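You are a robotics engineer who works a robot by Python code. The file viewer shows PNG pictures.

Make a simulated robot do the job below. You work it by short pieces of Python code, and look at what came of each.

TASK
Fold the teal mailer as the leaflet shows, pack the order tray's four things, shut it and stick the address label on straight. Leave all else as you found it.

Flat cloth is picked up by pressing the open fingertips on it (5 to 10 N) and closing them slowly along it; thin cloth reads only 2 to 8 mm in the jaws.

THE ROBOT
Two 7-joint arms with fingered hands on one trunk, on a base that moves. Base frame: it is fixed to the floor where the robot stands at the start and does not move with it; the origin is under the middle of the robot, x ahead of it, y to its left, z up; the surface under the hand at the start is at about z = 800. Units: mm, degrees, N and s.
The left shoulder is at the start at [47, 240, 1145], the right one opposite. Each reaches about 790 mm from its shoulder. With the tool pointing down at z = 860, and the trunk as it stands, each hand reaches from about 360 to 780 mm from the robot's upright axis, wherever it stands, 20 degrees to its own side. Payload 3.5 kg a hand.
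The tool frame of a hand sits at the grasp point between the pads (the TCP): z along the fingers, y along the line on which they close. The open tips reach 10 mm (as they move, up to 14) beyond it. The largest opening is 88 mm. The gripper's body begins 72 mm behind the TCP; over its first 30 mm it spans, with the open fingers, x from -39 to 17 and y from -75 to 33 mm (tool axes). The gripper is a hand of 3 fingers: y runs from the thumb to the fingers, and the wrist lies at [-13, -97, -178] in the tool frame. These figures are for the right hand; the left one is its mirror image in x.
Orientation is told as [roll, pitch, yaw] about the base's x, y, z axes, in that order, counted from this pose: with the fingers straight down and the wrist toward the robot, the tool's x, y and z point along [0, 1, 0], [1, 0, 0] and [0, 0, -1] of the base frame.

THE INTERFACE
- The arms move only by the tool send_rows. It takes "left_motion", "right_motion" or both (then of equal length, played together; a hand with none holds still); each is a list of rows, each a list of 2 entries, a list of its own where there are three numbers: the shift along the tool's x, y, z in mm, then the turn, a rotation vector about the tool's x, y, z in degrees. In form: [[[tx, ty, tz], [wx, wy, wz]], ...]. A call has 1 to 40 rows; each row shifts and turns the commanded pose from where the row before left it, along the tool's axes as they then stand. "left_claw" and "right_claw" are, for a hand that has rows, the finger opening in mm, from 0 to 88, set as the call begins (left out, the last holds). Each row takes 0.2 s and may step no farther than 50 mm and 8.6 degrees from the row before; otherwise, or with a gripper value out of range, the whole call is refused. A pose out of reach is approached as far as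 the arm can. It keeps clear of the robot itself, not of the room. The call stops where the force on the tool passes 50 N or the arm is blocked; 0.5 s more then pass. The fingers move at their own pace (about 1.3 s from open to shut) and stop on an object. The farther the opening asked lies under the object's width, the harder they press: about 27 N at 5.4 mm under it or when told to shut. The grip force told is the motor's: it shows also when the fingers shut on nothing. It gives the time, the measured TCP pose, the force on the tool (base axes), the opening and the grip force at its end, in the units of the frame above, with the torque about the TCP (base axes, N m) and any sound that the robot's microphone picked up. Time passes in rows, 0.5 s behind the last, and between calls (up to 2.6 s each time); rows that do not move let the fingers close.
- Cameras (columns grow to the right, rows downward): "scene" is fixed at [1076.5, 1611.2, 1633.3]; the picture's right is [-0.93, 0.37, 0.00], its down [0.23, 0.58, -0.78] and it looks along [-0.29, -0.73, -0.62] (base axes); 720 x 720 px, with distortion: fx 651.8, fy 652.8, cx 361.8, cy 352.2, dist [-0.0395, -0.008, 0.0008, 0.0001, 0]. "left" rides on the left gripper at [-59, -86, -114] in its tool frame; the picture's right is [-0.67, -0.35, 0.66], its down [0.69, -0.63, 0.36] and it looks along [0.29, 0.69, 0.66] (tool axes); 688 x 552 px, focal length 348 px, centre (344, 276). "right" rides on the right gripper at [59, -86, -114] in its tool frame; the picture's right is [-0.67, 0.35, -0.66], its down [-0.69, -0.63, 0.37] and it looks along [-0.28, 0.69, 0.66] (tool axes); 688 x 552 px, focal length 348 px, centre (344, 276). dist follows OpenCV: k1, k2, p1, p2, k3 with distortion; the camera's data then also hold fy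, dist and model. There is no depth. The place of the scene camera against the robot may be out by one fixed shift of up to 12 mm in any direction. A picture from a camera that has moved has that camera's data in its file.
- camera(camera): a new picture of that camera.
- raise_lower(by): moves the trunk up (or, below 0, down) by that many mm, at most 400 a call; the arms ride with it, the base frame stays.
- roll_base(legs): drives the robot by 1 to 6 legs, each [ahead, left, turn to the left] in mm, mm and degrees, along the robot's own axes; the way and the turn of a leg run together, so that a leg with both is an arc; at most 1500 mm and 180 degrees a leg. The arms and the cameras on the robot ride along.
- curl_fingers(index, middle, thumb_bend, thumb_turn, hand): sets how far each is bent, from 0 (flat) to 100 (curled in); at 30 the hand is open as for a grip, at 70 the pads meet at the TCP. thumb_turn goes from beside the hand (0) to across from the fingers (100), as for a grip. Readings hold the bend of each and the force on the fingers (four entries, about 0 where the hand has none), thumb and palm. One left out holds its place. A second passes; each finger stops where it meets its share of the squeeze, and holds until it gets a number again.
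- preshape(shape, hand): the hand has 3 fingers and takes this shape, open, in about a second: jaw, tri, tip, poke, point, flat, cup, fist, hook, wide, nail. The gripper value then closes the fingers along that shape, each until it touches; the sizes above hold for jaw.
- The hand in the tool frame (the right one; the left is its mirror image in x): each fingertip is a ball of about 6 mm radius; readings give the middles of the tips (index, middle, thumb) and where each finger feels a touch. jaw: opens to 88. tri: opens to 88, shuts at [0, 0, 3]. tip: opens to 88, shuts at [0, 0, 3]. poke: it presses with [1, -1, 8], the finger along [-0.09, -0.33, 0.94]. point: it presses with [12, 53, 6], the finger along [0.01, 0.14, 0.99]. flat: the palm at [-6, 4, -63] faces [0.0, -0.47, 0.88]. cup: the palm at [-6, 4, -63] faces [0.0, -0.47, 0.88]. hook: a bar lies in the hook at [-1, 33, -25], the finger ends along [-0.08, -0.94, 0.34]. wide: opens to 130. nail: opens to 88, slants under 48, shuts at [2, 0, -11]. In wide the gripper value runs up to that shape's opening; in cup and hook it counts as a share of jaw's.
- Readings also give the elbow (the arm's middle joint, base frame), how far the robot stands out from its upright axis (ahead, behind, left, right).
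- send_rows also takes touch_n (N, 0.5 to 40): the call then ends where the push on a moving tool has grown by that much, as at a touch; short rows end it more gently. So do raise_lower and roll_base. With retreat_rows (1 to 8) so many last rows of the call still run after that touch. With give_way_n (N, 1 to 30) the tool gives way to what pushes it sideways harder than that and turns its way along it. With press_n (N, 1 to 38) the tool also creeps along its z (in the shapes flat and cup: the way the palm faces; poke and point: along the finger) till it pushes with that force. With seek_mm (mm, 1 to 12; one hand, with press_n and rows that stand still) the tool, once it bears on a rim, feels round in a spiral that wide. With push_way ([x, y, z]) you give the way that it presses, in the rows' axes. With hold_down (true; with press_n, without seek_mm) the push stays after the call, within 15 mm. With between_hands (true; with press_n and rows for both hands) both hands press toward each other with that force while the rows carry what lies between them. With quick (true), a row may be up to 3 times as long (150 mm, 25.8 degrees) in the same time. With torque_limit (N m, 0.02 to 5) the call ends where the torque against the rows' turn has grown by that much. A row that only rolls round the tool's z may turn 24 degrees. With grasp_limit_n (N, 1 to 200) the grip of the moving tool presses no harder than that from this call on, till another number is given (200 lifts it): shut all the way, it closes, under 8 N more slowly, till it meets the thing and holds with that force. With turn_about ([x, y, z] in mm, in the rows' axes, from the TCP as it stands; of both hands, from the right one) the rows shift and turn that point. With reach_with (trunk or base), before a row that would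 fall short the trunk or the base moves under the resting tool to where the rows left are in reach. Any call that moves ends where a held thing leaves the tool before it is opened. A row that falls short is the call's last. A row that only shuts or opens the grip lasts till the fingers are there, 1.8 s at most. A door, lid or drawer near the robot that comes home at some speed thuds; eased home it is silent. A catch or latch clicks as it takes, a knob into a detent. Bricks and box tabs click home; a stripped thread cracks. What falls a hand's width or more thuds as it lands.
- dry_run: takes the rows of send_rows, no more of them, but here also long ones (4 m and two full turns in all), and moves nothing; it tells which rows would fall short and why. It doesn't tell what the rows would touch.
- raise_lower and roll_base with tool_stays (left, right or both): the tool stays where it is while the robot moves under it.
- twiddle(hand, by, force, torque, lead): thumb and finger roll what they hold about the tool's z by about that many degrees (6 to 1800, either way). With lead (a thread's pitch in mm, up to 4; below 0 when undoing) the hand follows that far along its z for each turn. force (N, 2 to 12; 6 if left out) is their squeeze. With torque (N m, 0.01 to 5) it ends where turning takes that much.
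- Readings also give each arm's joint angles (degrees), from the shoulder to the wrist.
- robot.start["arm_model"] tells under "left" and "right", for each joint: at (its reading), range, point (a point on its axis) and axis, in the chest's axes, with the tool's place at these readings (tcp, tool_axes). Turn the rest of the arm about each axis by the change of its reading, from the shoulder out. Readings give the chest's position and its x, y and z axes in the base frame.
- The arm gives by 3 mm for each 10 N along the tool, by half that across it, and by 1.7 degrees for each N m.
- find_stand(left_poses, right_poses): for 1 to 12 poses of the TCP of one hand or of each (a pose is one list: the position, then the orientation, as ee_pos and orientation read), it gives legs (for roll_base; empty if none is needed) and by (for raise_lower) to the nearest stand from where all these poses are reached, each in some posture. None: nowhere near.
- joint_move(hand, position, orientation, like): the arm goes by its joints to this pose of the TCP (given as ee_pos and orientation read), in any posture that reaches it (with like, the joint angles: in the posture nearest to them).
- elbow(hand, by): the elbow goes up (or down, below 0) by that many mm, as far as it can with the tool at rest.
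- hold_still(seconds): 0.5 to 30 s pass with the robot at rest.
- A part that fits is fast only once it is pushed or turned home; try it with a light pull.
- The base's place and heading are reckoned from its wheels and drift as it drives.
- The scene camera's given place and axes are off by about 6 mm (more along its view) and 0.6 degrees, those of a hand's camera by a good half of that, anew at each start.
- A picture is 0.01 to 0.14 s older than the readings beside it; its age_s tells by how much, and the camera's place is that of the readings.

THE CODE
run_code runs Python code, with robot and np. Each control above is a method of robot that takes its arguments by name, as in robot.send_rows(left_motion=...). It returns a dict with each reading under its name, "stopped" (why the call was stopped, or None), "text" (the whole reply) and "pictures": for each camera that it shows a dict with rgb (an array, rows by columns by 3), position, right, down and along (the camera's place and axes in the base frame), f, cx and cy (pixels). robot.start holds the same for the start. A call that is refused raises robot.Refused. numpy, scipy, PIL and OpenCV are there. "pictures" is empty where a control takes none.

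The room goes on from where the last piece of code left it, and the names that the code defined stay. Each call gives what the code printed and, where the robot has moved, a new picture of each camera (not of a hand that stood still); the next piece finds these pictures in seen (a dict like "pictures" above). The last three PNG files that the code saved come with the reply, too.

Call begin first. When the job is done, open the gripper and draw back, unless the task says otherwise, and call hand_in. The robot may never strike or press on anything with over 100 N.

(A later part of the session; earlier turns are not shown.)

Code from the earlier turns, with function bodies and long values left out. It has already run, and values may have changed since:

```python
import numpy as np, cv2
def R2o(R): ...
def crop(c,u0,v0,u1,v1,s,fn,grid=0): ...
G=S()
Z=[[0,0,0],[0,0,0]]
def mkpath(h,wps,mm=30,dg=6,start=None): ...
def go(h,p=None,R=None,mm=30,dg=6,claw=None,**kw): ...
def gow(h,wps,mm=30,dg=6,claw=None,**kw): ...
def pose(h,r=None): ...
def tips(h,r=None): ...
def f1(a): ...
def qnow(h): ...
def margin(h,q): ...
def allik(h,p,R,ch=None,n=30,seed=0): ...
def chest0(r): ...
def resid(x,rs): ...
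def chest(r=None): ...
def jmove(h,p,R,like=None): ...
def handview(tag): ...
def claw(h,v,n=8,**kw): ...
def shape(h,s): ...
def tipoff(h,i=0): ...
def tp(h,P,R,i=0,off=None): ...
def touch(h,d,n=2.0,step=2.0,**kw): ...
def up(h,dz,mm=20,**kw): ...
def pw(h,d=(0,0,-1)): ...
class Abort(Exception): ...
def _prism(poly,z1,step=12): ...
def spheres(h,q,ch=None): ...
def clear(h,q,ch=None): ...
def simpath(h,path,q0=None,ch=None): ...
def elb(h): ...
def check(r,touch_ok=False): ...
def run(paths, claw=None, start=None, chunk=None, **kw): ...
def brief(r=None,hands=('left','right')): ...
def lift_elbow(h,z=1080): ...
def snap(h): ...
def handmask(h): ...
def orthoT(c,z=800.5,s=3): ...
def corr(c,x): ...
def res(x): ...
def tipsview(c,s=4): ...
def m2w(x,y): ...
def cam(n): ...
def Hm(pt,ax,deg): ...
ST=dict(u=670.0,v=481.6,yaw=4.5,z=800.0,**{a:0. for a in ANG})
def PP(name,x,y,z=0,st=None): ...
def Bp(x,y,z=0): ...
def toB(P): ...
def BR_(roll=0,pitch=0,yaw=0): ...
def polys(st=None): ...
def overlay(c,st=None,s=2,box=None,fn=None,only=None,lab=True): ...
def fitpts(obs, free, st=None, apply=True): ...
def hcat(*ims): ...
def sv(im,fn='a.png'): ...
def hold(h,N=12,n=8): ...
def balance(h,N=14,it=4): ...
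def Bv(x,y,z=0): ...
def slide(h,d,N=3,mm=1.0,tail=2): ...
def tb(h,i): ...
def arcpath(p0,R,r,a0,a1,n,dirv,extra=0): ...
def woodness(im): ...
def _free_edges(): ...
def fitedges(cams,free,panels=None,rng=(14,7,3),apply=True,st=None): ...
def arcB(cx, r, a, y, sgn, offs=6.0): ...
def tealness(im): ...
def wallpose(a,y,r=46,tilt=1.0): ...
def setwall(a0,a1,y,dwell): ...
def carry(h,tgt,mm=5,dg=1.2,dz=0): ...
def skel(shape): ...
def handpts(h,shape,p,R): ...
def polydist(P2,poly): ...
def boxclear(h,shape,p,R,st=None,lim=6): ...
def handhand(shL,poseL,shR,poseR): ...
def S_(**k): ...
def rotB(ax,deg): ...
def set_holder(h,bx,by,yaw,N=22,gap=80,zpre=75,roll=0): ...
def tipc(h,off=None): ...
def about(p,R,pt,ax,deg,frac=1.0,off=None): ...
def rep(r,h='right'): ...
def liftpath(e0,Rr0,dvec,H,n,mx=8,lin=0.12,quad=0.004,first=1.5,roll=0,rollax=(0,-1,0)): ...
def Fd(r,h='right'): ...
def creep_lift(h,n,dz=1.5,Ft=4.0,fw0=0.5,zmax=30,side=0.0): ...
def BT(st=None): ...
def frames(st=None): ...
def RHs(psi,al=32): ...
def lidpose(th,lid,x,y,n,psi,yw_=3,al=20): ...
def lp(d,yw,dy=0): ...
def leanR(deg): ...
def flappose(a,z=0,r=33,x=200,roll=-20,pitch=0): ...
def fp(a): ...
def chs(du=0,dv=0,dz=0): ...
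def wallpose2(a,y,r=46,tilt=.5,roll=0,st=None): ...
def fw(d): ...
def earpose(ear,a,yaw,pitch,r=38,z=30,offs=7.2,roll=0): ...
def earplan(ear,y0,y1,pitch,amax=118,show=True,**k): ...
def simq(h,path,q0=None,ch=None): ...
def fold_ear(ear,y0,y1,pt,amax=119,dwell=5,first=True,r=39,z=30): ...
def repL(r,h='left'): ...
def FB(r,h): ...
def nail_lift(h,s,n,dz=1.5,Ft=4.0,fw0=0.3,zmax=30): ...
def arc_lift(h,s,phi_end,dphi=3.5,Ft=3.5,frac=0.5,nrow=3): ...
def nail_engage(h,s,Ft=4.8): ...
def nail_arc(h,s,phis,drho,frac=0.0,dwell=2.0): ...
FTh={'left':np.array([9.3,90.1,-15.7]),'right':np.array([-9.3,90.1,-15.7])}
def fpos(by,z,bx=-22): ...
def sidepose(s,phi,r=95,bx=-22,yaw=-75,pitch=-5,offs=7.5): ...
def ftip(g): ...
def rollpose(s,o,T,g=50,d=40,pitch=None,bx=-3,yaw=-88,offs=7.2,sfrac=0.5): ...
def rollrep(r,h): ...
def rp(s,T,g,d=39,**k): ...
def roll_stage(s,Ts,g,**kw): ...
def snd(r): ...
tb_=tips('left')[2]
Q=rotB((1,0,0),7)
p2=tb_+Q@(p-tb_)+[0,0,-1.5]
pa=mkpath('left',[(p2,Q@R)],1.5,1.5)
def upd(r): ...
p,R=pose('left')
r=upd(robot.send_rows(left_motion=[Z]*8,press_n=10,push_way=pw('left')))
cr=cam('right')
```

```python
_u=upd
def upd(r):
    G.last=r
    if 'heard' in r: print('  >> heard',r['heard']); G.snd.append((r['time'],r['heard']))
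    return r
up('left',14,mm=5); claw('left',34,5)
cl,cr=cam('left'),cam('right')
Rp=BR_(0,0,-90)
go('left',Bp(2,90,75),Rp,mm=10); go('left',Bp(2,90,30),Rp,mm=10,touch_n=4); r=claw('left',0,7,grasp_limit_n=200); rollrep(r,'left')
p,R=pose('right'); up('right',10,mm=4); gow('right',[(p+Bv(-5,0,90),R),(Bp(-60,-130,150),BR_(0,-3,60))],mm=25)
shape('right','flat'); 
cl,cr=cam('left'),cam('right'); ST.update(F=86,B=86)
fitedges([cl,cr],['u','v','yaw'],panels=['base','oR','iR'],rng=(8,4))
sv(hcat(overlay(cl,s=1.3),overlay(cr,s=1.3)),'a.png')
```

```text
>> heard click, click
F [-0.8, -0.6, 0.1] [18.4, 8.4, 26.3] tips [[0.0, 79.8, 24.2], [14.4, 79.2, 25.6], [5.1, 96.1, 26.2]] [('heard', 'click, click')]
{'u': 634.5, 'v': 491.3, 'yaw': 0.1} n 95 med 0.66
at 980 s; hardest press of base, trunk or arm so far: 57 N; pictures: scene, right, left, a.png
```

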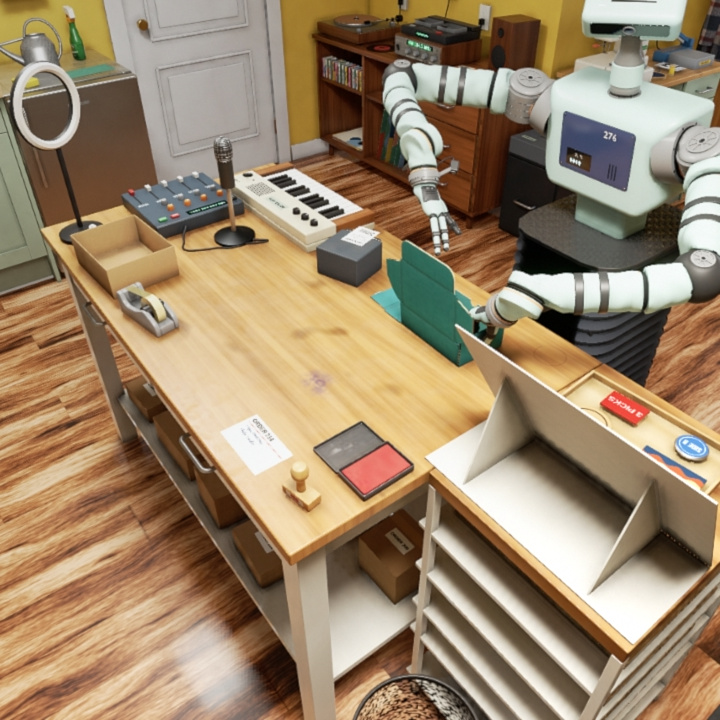

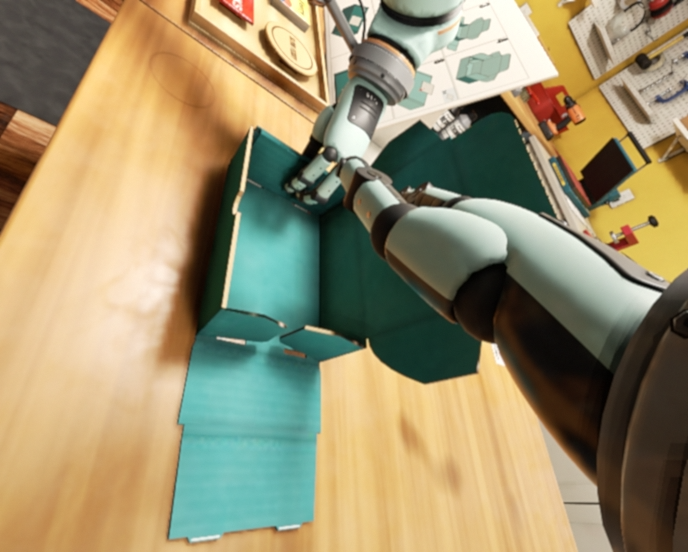

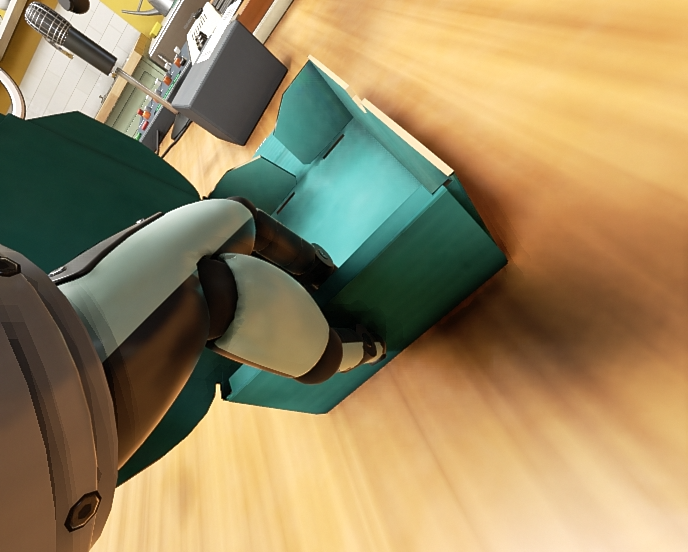

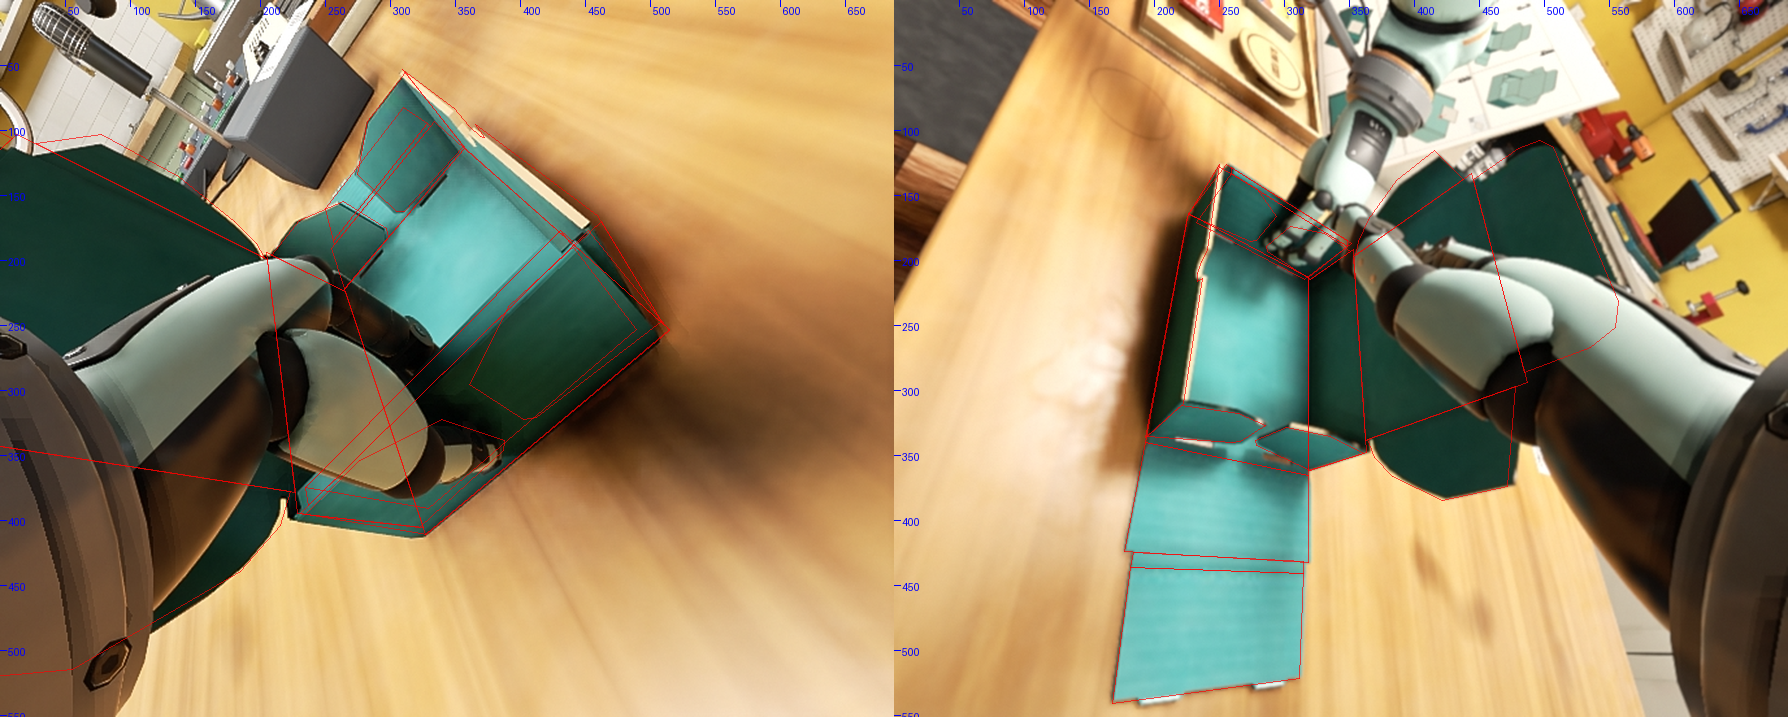

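```python
ST.update(u=636.5,v=491.3,yaw=0.3,F=87,B=85)
print(G.last['right_fingertips'])
ST_here=dict(ST); ST.update(v=ST['v']+35)
for yw,pt in ((70,0),(60,0),(70,-5)):
    Rf=BR_(0,pt,yw); wp=[tp('right',Bp(-15,-250,150),Rf,off=FTh['right']),tp('right',Bp(-15,-240,75),Rf,off=FTh['right']),tp('right',Bp(-15,-188,75),Rf,off=FTh['right'])]+[sidepose(-1,a,r=np.interp(a,[55,90],[88,58]),bx=-8,yaw=-yw,pitch=pt) for a in range(55,91,7)]
    print(yw,pt,simq('right',mkpath('right',wp,15,4)))
pa=[rollpose(-1,o,T,g)[0] for o,T,g in [(55,0,50),(65,0,50),(80,5,50),(90,10,50),(90,45,50),(90,90,50),(90,130,38),(90,180,9)]]
print(simq('right',mkpath('right',pa,15,4)))
pL,RL=pose('left'); print(simq('left',mkpath('left',[(pL+[0,35,90],RL),(pL+[0,35,0],RL)],15,4)), [handhand('jaw10',(pL+[0,35,0],RL),'jaw50',q) for q in pa[3:]])
ST.update(ST_here)
```

```text
[[9.8, 79.0, -19.2], [-8.6, 86.1, -13.7], [39.0, 42.8, -37.2]]
70 0 {'clear': (38, 'palm', 'printer'), 'err': 0.2, 'margin': 26, 'elbow_z': 1121, 'q': array([ 73.,  63., -82., 106., 101., -40.,  -8.]), 'min|q6|': 40, 'maxstep': 5}
60 0 {'clear': (40, 'palm', 'printer'), 'err': 0.2, 'margin': 25, 'elbow_z': 1118, 'q': array([ 71.,  64., -81., 113.,  81., -40.,  19.]), 'min|q6|': 36, 'maxstep': 4}
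70 -5 {'clear': (29, 'palm', 'printer'), 'err': 0.2, 'margin': 24, 'elbow_z': 1113, 'q': array([ 70.,  64., -82., 105., 103., -33., -16.]), 'min|q6|': 33, 'maxstep': 6}
{'clear': (39, 'flange', 'printer'), 'err': 0.2, 'margin': 16, 'elbow_z': 1055, 'q': array([ 80.,  39., -83.,  79., 119., -54., -28.]), 'min|q6|': 40, 'maxstep': 11}
{'clear': (92, 'palm', 'table'), 'err': 0.0, 'margin': 34, 'elbow_z': 1062, 'q': array([ 63.,  51., -62.,  82., 123., -67., -40.]), 'min|q6|': 66, 'maxstep': 2} ['midP/midD:149', 'midP/midD:124', 'midP/midD:102', 'midP/midP:92', 'midP/midP:100']
at 980 s; hardest press of base, trunk or arm so far: 57 N; pictures: none, as the robot has not moved
```

```python
ST.update(v=ST['v']+35)
Rf=BR_(0,0,70)
go('right',*tp('right',Bp(-30,-262,150),Rf,off=FTh['right']),mm=25); print(G.last['right_fingertips'],elb('right'))
pL0,RL0=pL+[0,35,0],RL
r=gow('left',[(pL+[0,5,12],RL),(pL0+[0,0,90],rotB((-1,0,0),4)@RL)],mm=10); rollrep(r,'left')
go('right',*tp('right',Bp(-15,-240,76),Rf,off=FTh['right']),mm=15); print(f1([toB(t) for t in tips('right')]))
cl,cr=cam('left'),cam('right')
sv(hcat(overlay(cl,S_(z=890),s=1.3),overlay(cr,S_(z=890),s=1.3)),'a.png')
```

```text
[[8.6, 80.9, -19.6], [-8.6, 88.8, -16.4], [34.2, 46.7, -38.9]] [ 298.  -41. 1191.]
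F [-0.1, 0.2, -0.3] [17.9, 8.8, 26.5] tips [[-0.7, 83.1, 115.1], [11.8, 81.6, 116.2], [3.6, 98.3, 116.8]] []
[[-35.0, -242.4, 79.5], [-16.1, -240.9, 76.4], [-70.7, -265.8, 98.8]]
at 988 s; hardest press of base, trunk or arm so far: 57 N; pictures: scene, right, left, a.png
```

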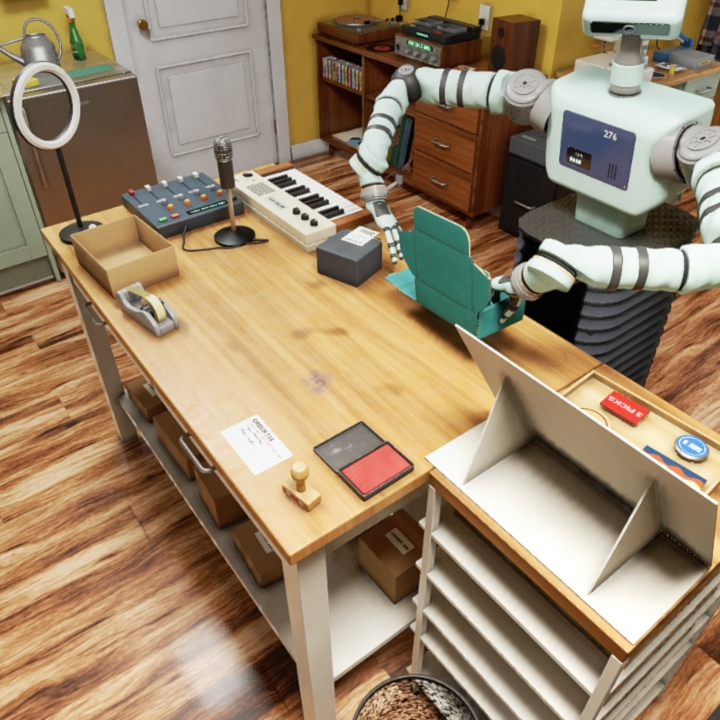

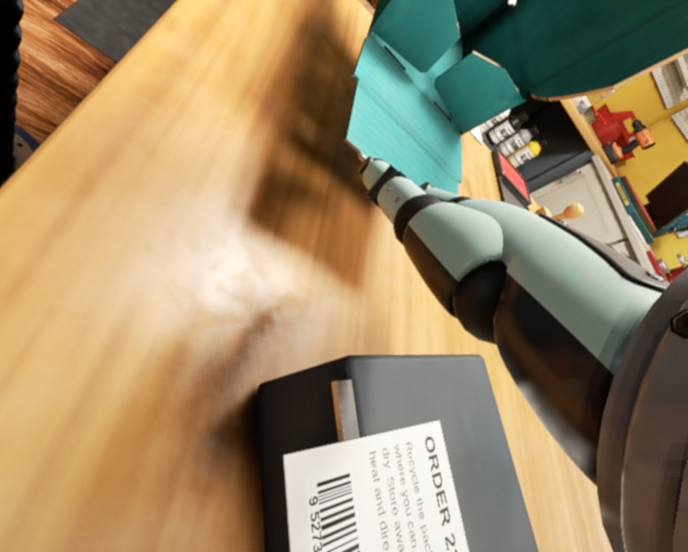

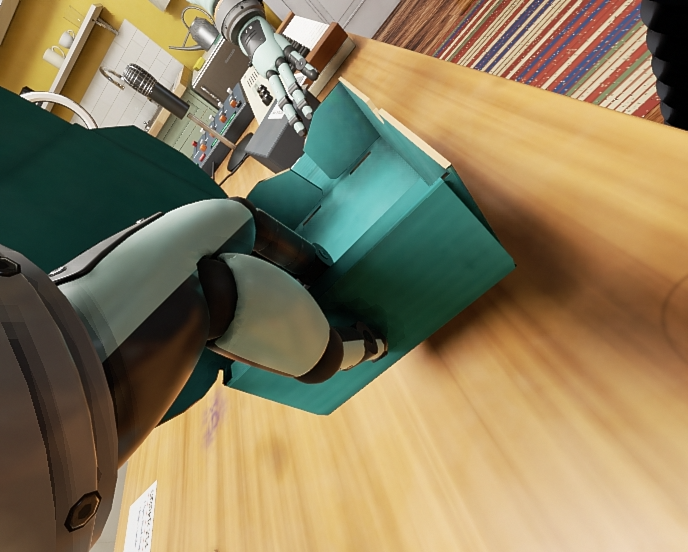

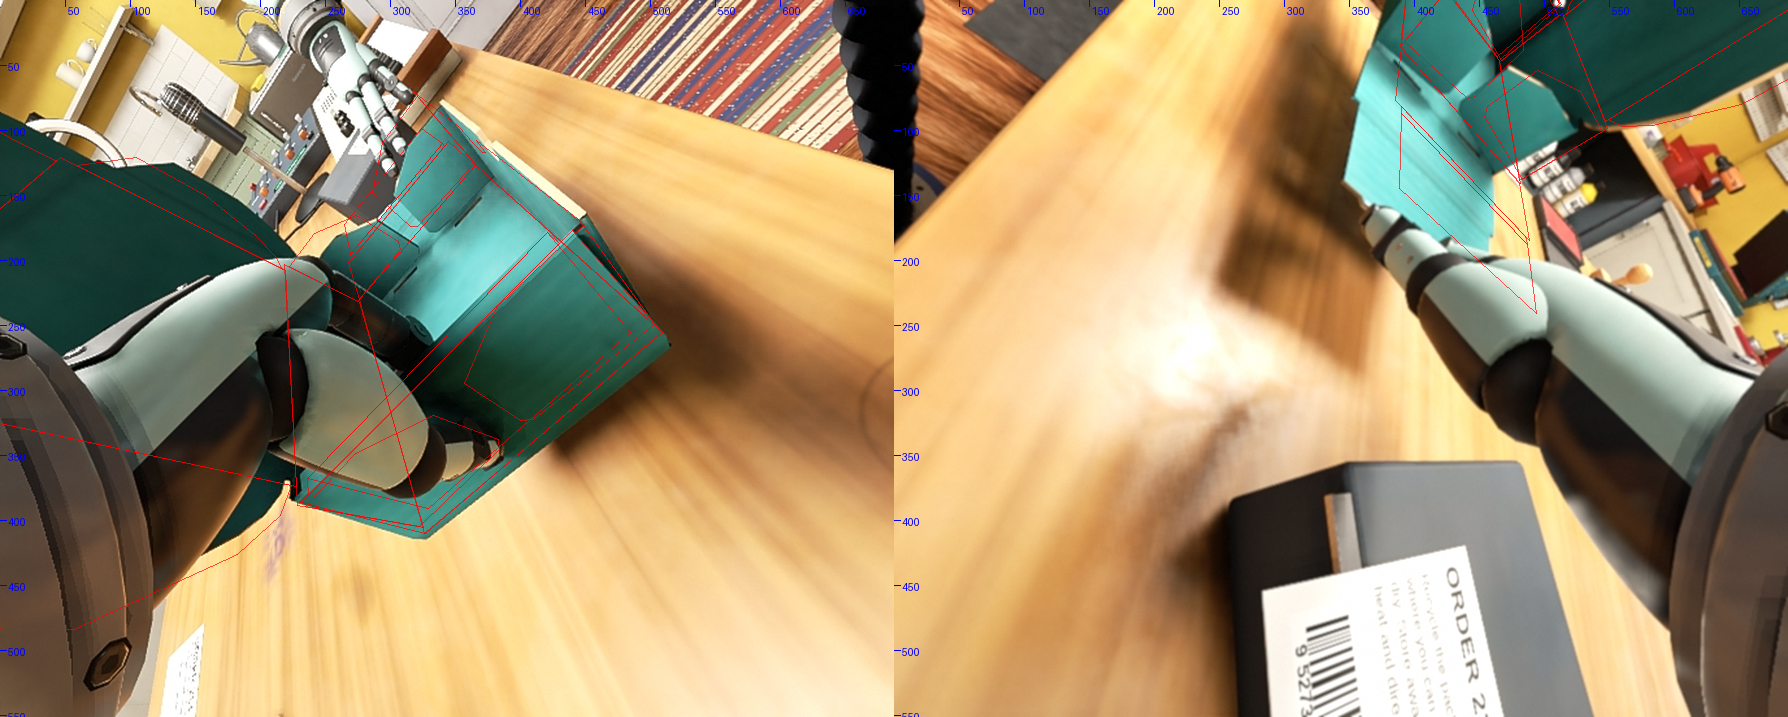

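```python
st=fitpts([(cr,'iR',-53.3,-216.7,346,138),(cr,'oR',-60.3,-153,353,76),(cr,'oR',-60.3,-94,370,33),(cr,'B',60.5,-91,461,134),(cr,'eBR',99.5,-146.3,474,51),(cl,'F',-118.4,-91.2,341,78),(cl,'F',-118.4,91.2,451,166),(cl,'base',-60.3,95,515,265),(cl,'base',60.3,95,327,414)],['u','v','z','yaw','tilt','lean','oR'],st=S_(z=885),apply=False)
S1=S_(**st); print([f1(toB(PP('iR',x,-216.7,0,S1))) for x in (-53,0,53)],f1(toB(PP('base',0,-94,0,S1))),f1(toB(PP('base',0,94,0,S1))))
sv(hcat(overlay(cl,S1,s=1.3),overlay(cr,S1,s=1.3)),'a.png')
```

```text
{'u': 631.5, 'v': 531.8, 'z': 885.0, 'yaw': -2.6, 'tilt': 0.3, 'lean': 4.6, 'oR': 1.1} res [-1.1  1.   2.5 -2.1 -0.8  1.5  2.2  4.   0.   3.6  0.2 -4.5 -1.5  0.7
  5.8  0.1 -2.8 -0.2]
[[-68.8, -207.7, 70.0], [-15.8, -210.4, 70.3], [37.1, -213.1, 70.6]] [-9.7, -88.1, 77.8] [-0.3, 99.1, 92.9]
at 988 s; hardest press of base, trunk or arm so far: 57 N; pictures: a.png
```

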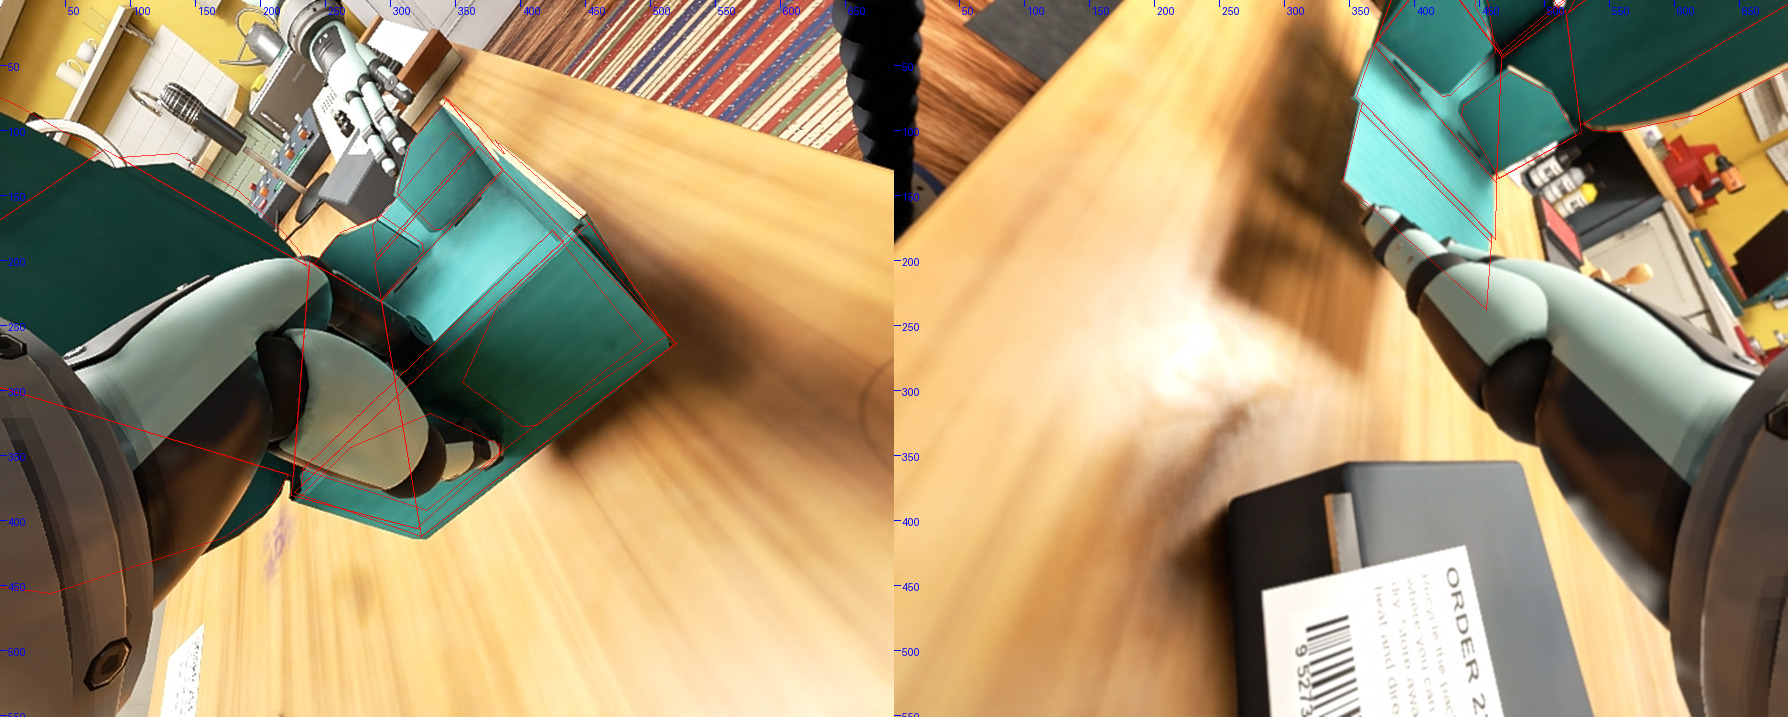

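```python
p,R=pose('left'); go('left',p+[0,0,42],R,mm=10)
def fposR(by,z,bx=-18): return tp('right',Bp(bx,by,z),Rf,off=FTh['right'])
r=gow('right',[fposR(-225,72),fposR(-180,72)],mm=8); print(r['right_finger forces'],r.get('right_touch'))
pl=mkpath('left',[(pL0+[0,0,85],RL0),(pL0+[0,0,2],RL0)],8,2); n=len(pl)
pr=[]
for q,_ in pl:
    hz=q[2]-pL0[2]   # box height
    rel=72-hz; rr=np.interp(hz,[0,60,110],[86,88,86]); by=-(94+np.sqrt(rr**2-min(max(rel,0),80)**2)) if rel>0 else -180
    pr.append(fposR(max(by,-180),72,bx=-15))
r=run({'left':pl,'right':pr},chunk=40); brief(r)
cl,cr=cam('left'),cam('right')
sv(hcat(overlay(cl,S_(oR=60),s=1.3),overlay(cr,S_(oR=60),s=1.3)),'a.png')
```

```text
[0.0, 0.0, 0.0, 0.1, 0.0, 0.1] None
t=996.1
 L p=[639.9, 617.4, 834.1] o=[0.5, -0.6, -89.6] F=[-0.2, 0.9, -0.6] gap=2.4 ff=[18.7, 8.4, 28.6, 0.0] tips=[[634.8, 610.7, 831.4], [650.1, 609.4, 831.9], [640.5, 626.0, 830.7]] elb=[ 420.  885. 1064.]
 R p=[583.1, 297.7, 855.6] o=[0.0, 0.0, 70.3] F=[0.5, -1.3, -0.3] gap=80.7 ff=[0.8, 0.8, 0.0, 0.0] tips=[[600.2, 375.5, 875.2], [621.1, 378.4, 872.0], [566.9, 353.4, 893.6]] elb=[ 378.    3. 1144.]
 left_touch: [[-5.7, 3.9, 3.1], [11.6, 3.7, 3.7], [0.3, -5.3, 1.8]]
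 right_touch: [[10.4, 75.1, -35.2], [-8.6, 83.4, -31.7], None]
at 996 s; hardest press of base, trunk or arm so far: 57 N; pictures: scene, right, left, a.png
```

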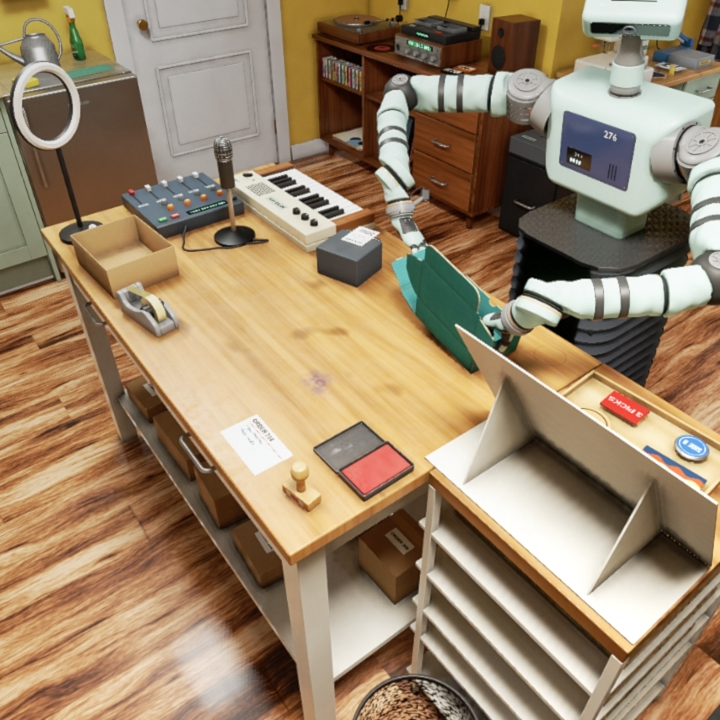

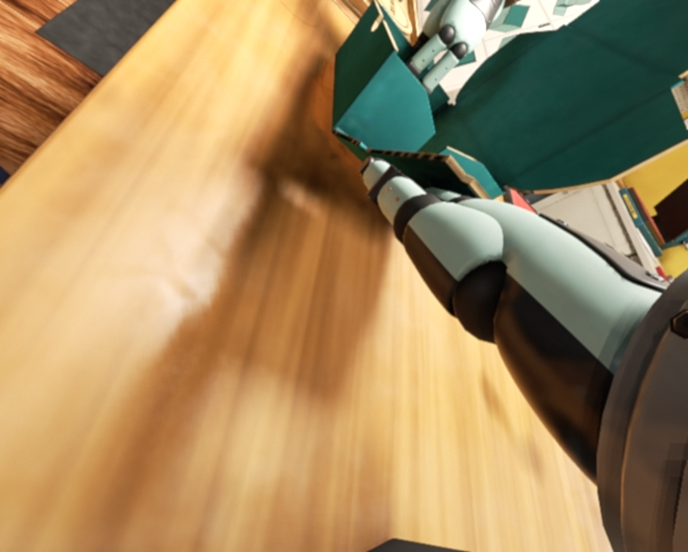

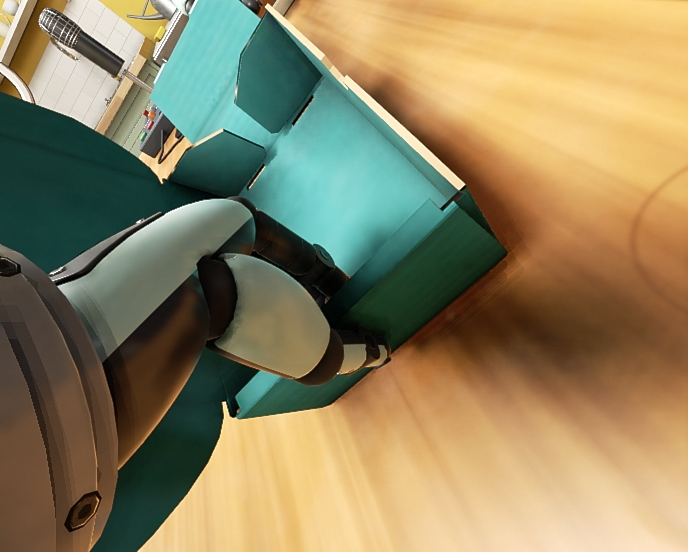

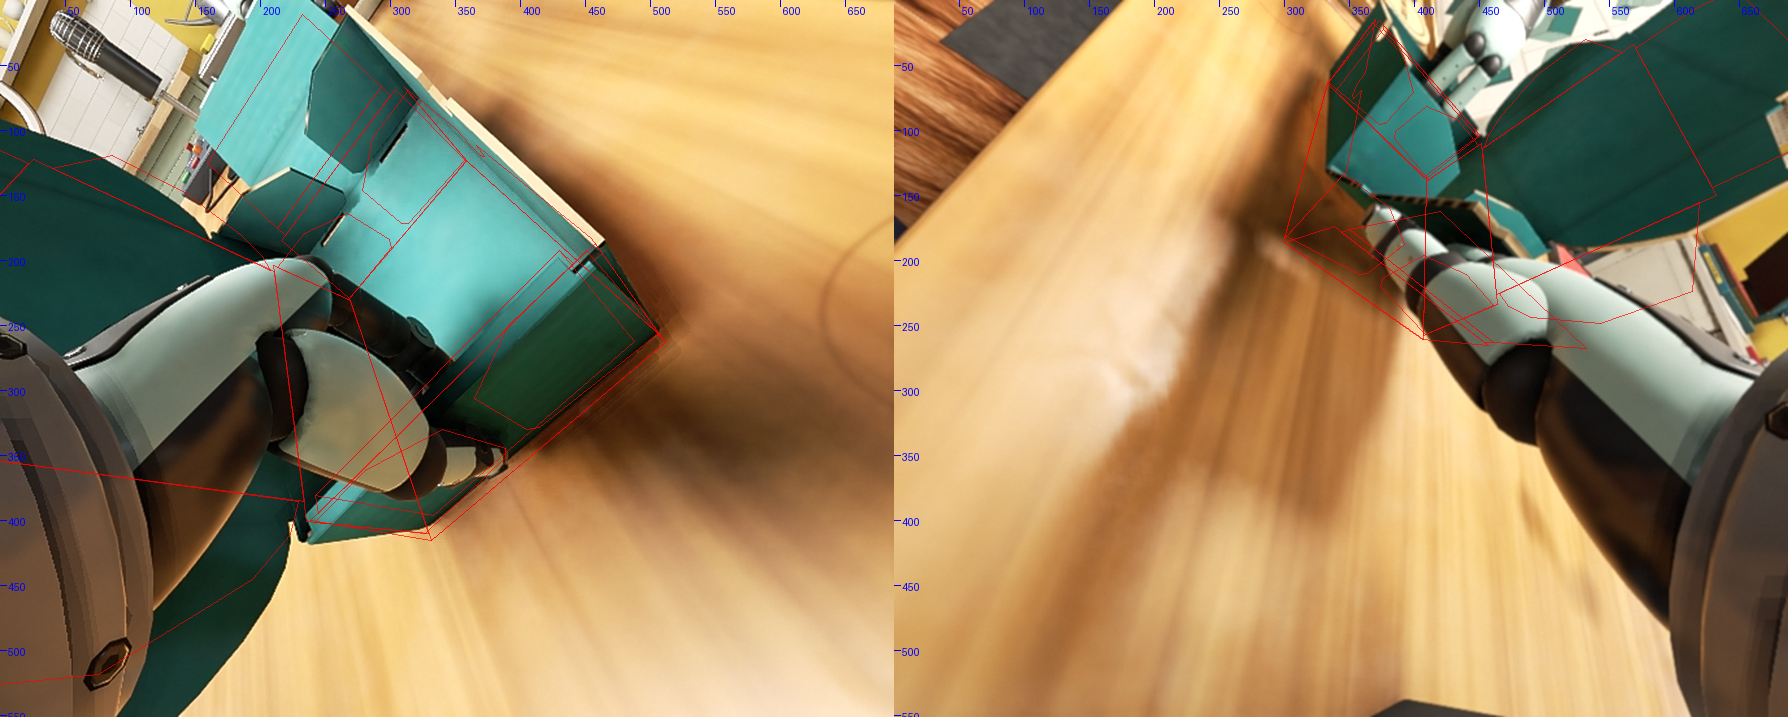

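```python
wp=[fposR(-165,50,-15),fposR(-180,28,-15)]
print(simq('right',mkpath('right',wp,8)))
r=gow('right',wp,mm=5); print(r['right_finger forces'],r.get('right_touch'))
claw('left',34,5); up('left',62,mm=15)
cl,cr=cam('left'),cam('right')
sv(hcat(overlay(cl,S_(oR=22),s=1.3),overlay(cr,S_(oR=22),s=1.3)),'a.png')
```

```text
{'clear': (9, 'flange', 'printer'), 'err': 0.2, 'margin': 37, 'elbow_z': 1116, 'q': array([ 64.,  71., -79., 102., 114., -38., -30.]), 'min|q6|': 38, 'maxstep': 2}
[0.5, 0.1, 0.0, 0.0, 0.1, 0.0] [[9.6, 52.5, -56.3], None, None]
at 1003 s; hardest press of base, trunk or arm so far: 57 N; pictures: scene, right, left, a.png
```

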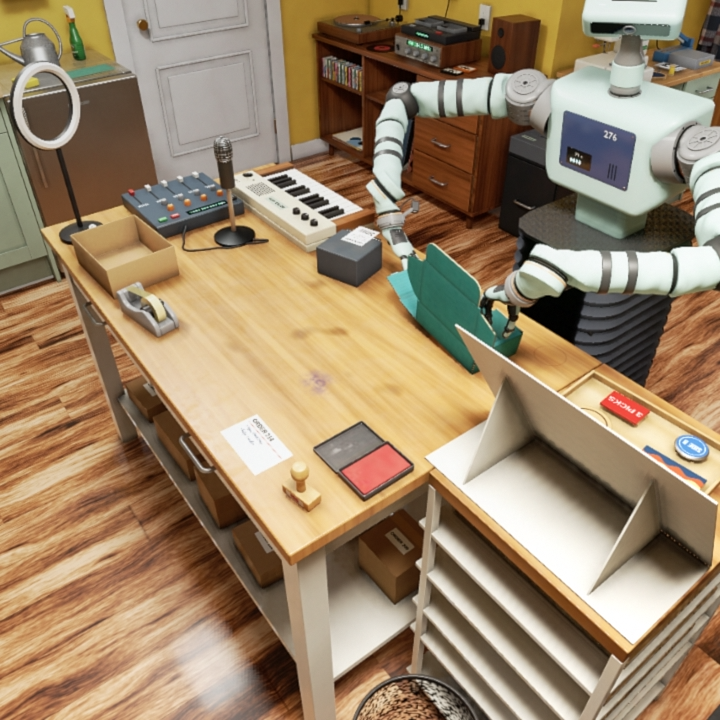

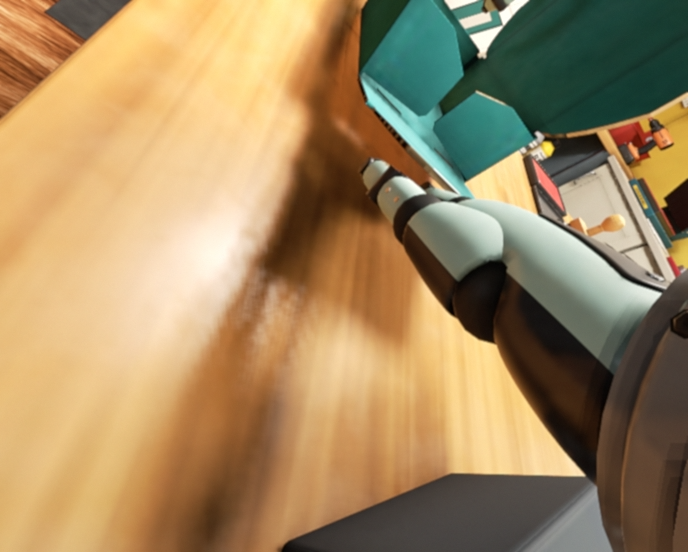

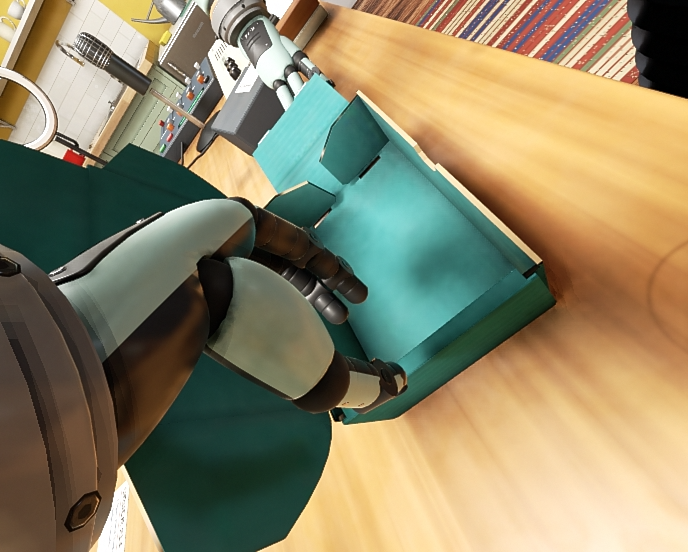

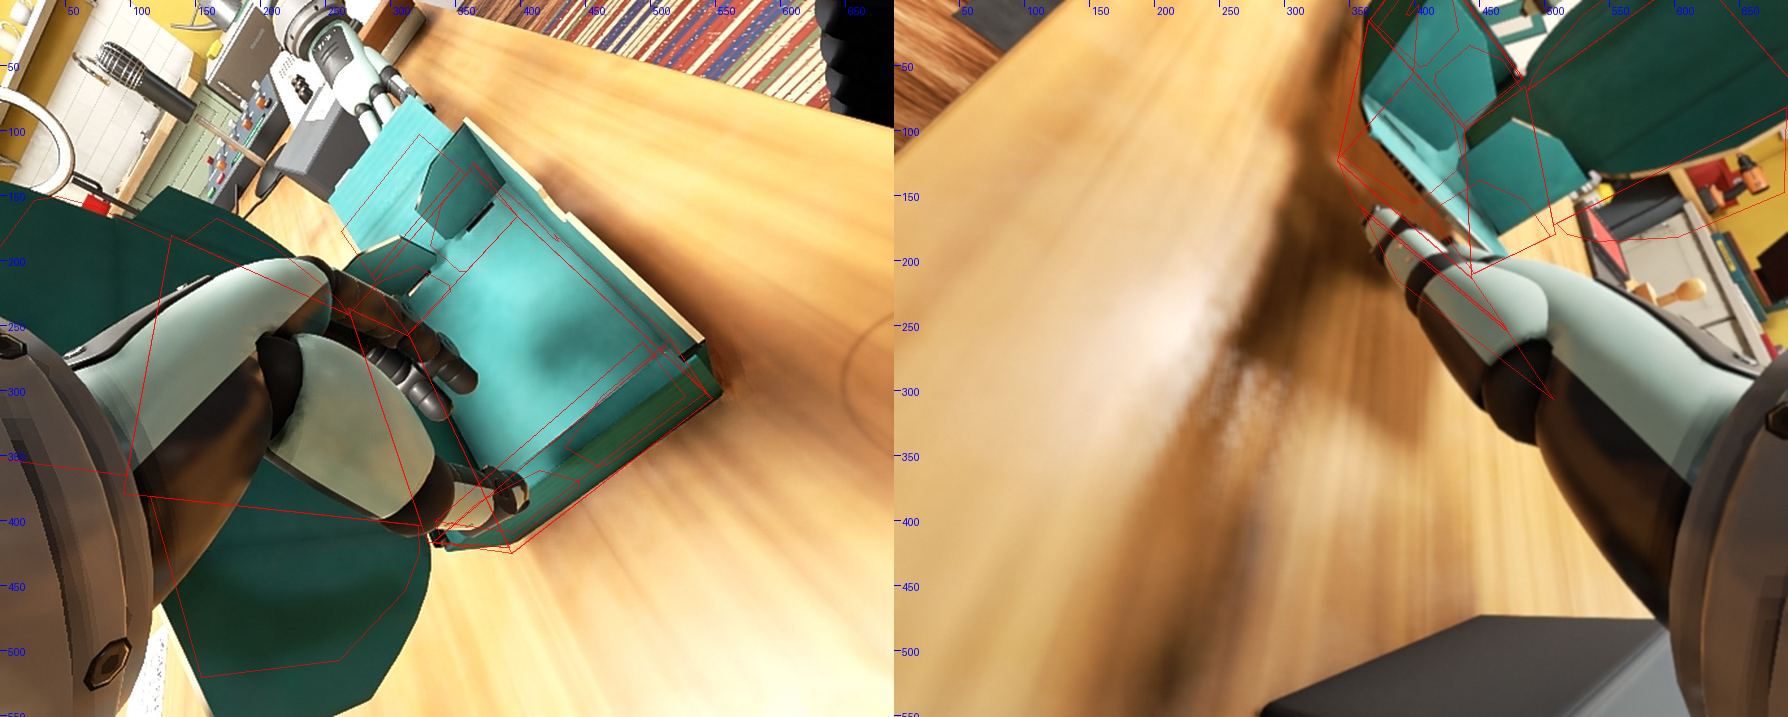

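```python
st=fitpts([(cl,'F',-118.4,-91.2,359,92),(cl,'F',-118.4,91.2,541,261),(cl,'base',-60.3,95,556,302),(cl,'base',60.3,95,394,419),(cl,'iR',53.3,-216.7,253,155),(cl,'iR',-53.3,-216.7,318,74),(cr,'oR',-60.3,-94,360,73),(cr,'eBR',99.5,-146.3,476,91)],['u','v','z','yaw','lean','oR'],st=S_(z=815,lean=-10,oR=15),apply=False)
ST.update(u=st['u'],v=st['v']-1,yaw=st['yaw'])
up('left',15)
R=BR_(0,-1.3,-55); claw('left',58,3,grasp_limit_n=200)
gow('left',[(Bp(-2,38,110),R),(Bp(-2,38,30),R)],mm=15); r=go('left',Bp(-2,38,15),R,mm=3); print(r['left_finger forces'])
hold('left',20,8); balance('left',20); brief()
cl,cr=cam('left'),cam('right')
sv(hcat(overlay(cl,S_(oR=32),s=1.3),overlay(cr,S_(oR=32),s=1.3)),'a.png')
```

```text
{'u': 627.3, 'v': 528.5, 'z': 818.4, 'yaw': -1.9, 'lean': -8.0, 'oR': 9.9} res [-3.9 -3.1 -1.5  0.8  3.4  0.8  1.1  0.7  1.4 -1.2 -0.2 -0.6 -1.   1.5
  0.4  1.6]
[0.4, 1.4, 0.1, 0.0, 0.0, 0.0]
0.8788944723618092 [7.3, 1.2, 0.0, 0.1, 10.6, 0.1]
t=1013.2
 L p=[626.9, 563.9, 811.6] o=[0.1, -0.6, -57.1] F=[-0.5, 1.1, 18.5] gap=55.0 ff=[7.3, 1.2, 10.6, 0.1] tips=[[640.0, 534.8, 809.2], [652.1, 540.8, 808.6], [607.6, 594.0, 808.7]] elb=[ 422.  883. 1064.]
 R p=[582.7, 266.8, 814.6] o=[-0.3, 0.4, 70.3] F=[-0.6, -1.1, 0.6] gap=0.0 ff=[0.6, 0.0, 0.0, 0.0] tips=[[600.1, 346.8, 834.6], [620.7, 347.6, 830.4], [566.4, 322.8, 852.1]] elb=[ 3.66e+02 -1.00e+00  1.12e+03]
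 left_mean force: [-1.16, 1.12, 19.22]
 left_still pressing with: 20
 left_touch: [[-7.8, 34.9, 9.2], [7.4, 33.3, 8.4], [-2.3, -40.6, 8.7]]
 right_mean force: [0.09, -0.77, -0.45]
 right_touch: [[10.6, 61.1, -48.4], None, None]
at 1013 s; hardest press of base, trunk or arm so far: 57 N; pictures: scene, right, left, a.png
```

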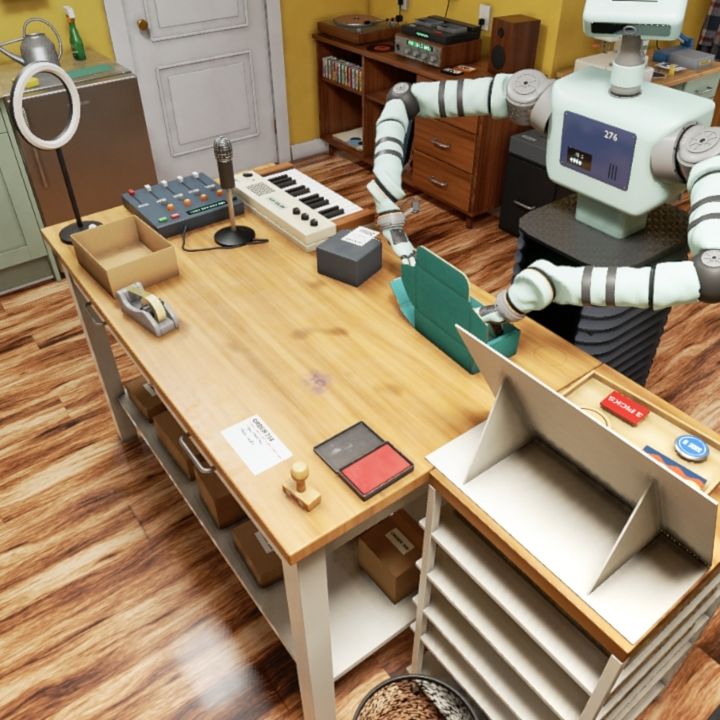

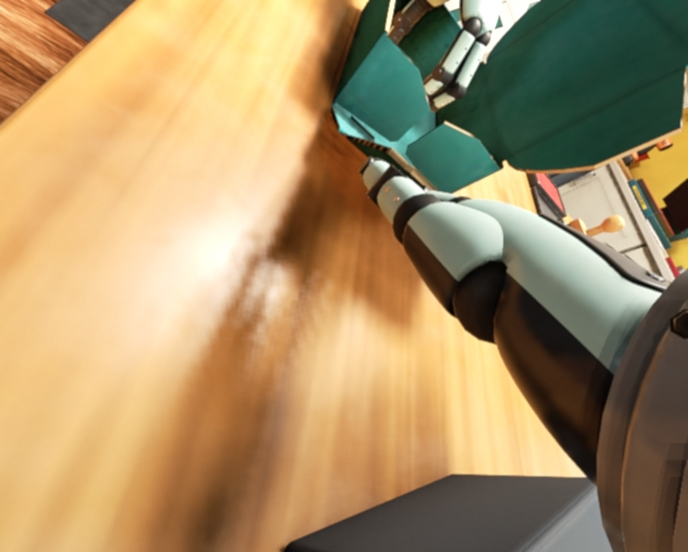

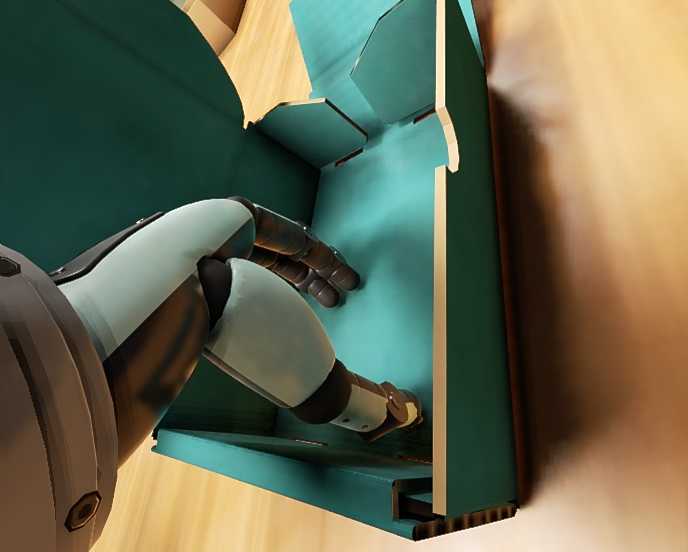

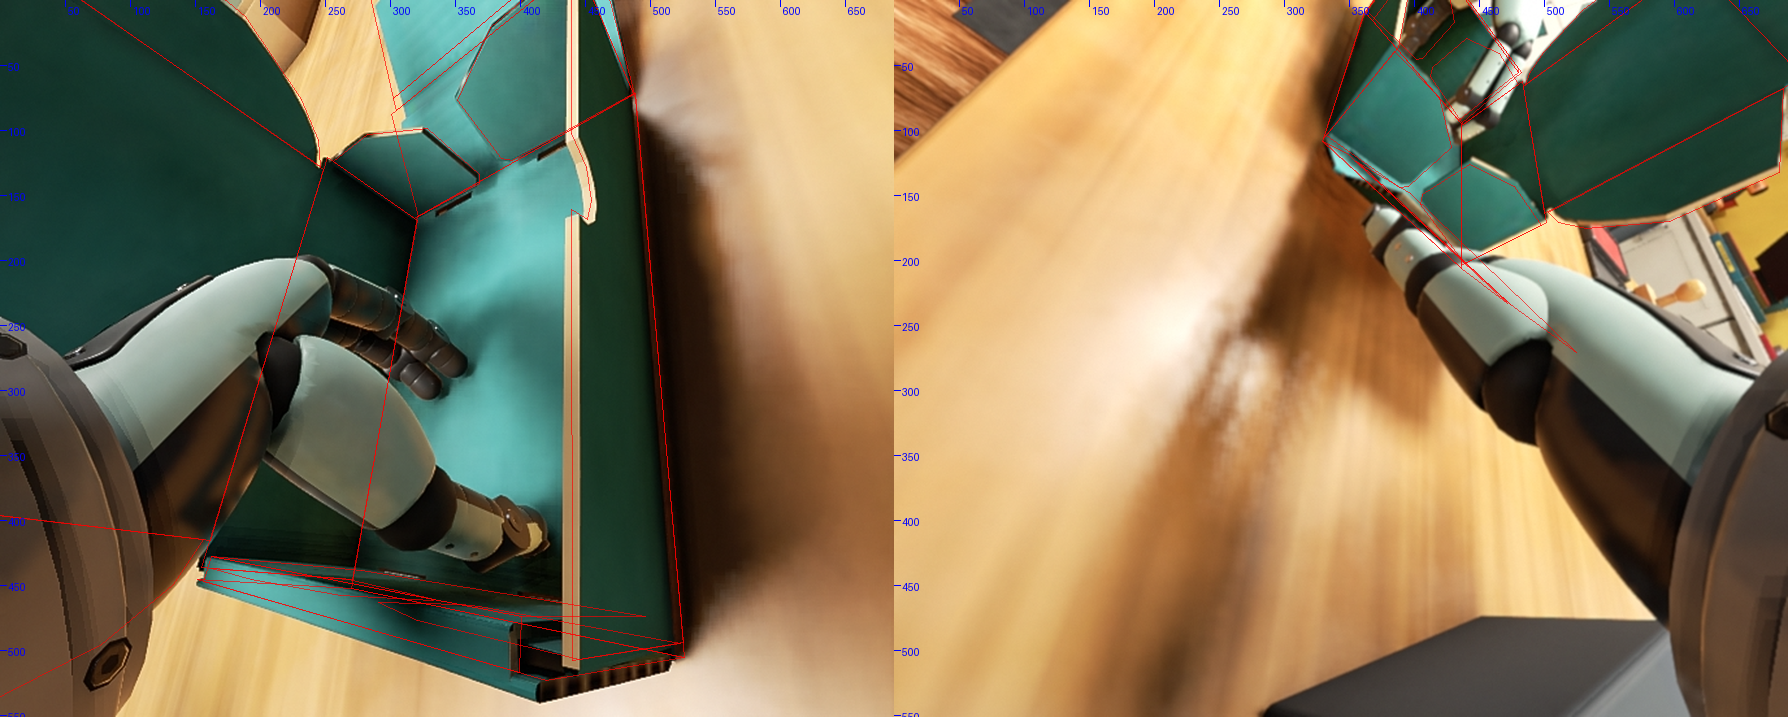

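```python
ST.update(v=ST['v']+1)
wps=[sidepose(-1,a,r=np.interp(a,[24,50,90],[90,84,60]),bx=np.interp(a,[24,60],[-2,0]),yaw=np.interp(a,[24,90],[-72,-82]),pitch=np.interp(a,[24,90],[0,-6])) for a in np.linspace(26,89.5,16)]
print(simq('right',wps))
r=run({'right':mkpath('right',[wps[0]],5)+wps[1:]+[wps[-1]]*18},chunk=40); print(f1(FB(r,'right')),r['right_finger forces'],r.get('right_touch'),f1(toB(tips('right')[1])))
cr=cam('right'); cl=cam('left'); ST.update(oR=89,sR=2,iR=2); sv(hcat(overlay(cl,s=1.3),overlay(cr,s=1.3)),'a.png')
```

```text
{'clear': (14, 'flange', 'printer'), 'err': 0.1, 'margin': 41, 'elbow_z': 1095, 'q': array([ 66.,  61., -75.,  97., 121., -44., -37.]), 'min|q6|': 38, 'maxstep': 1}
[0.3, -2.1, 5.2] [0.1, 11.6, 0.1, 0.0, 0.0, 0.0] [None, [-7.0, 95.7, -16.2], None] [-0.6, -102.0, 66.1]
at 1020 s; hardest press of base, trunk or arm so far: 57 N; pictures: scene, right, a.png
```

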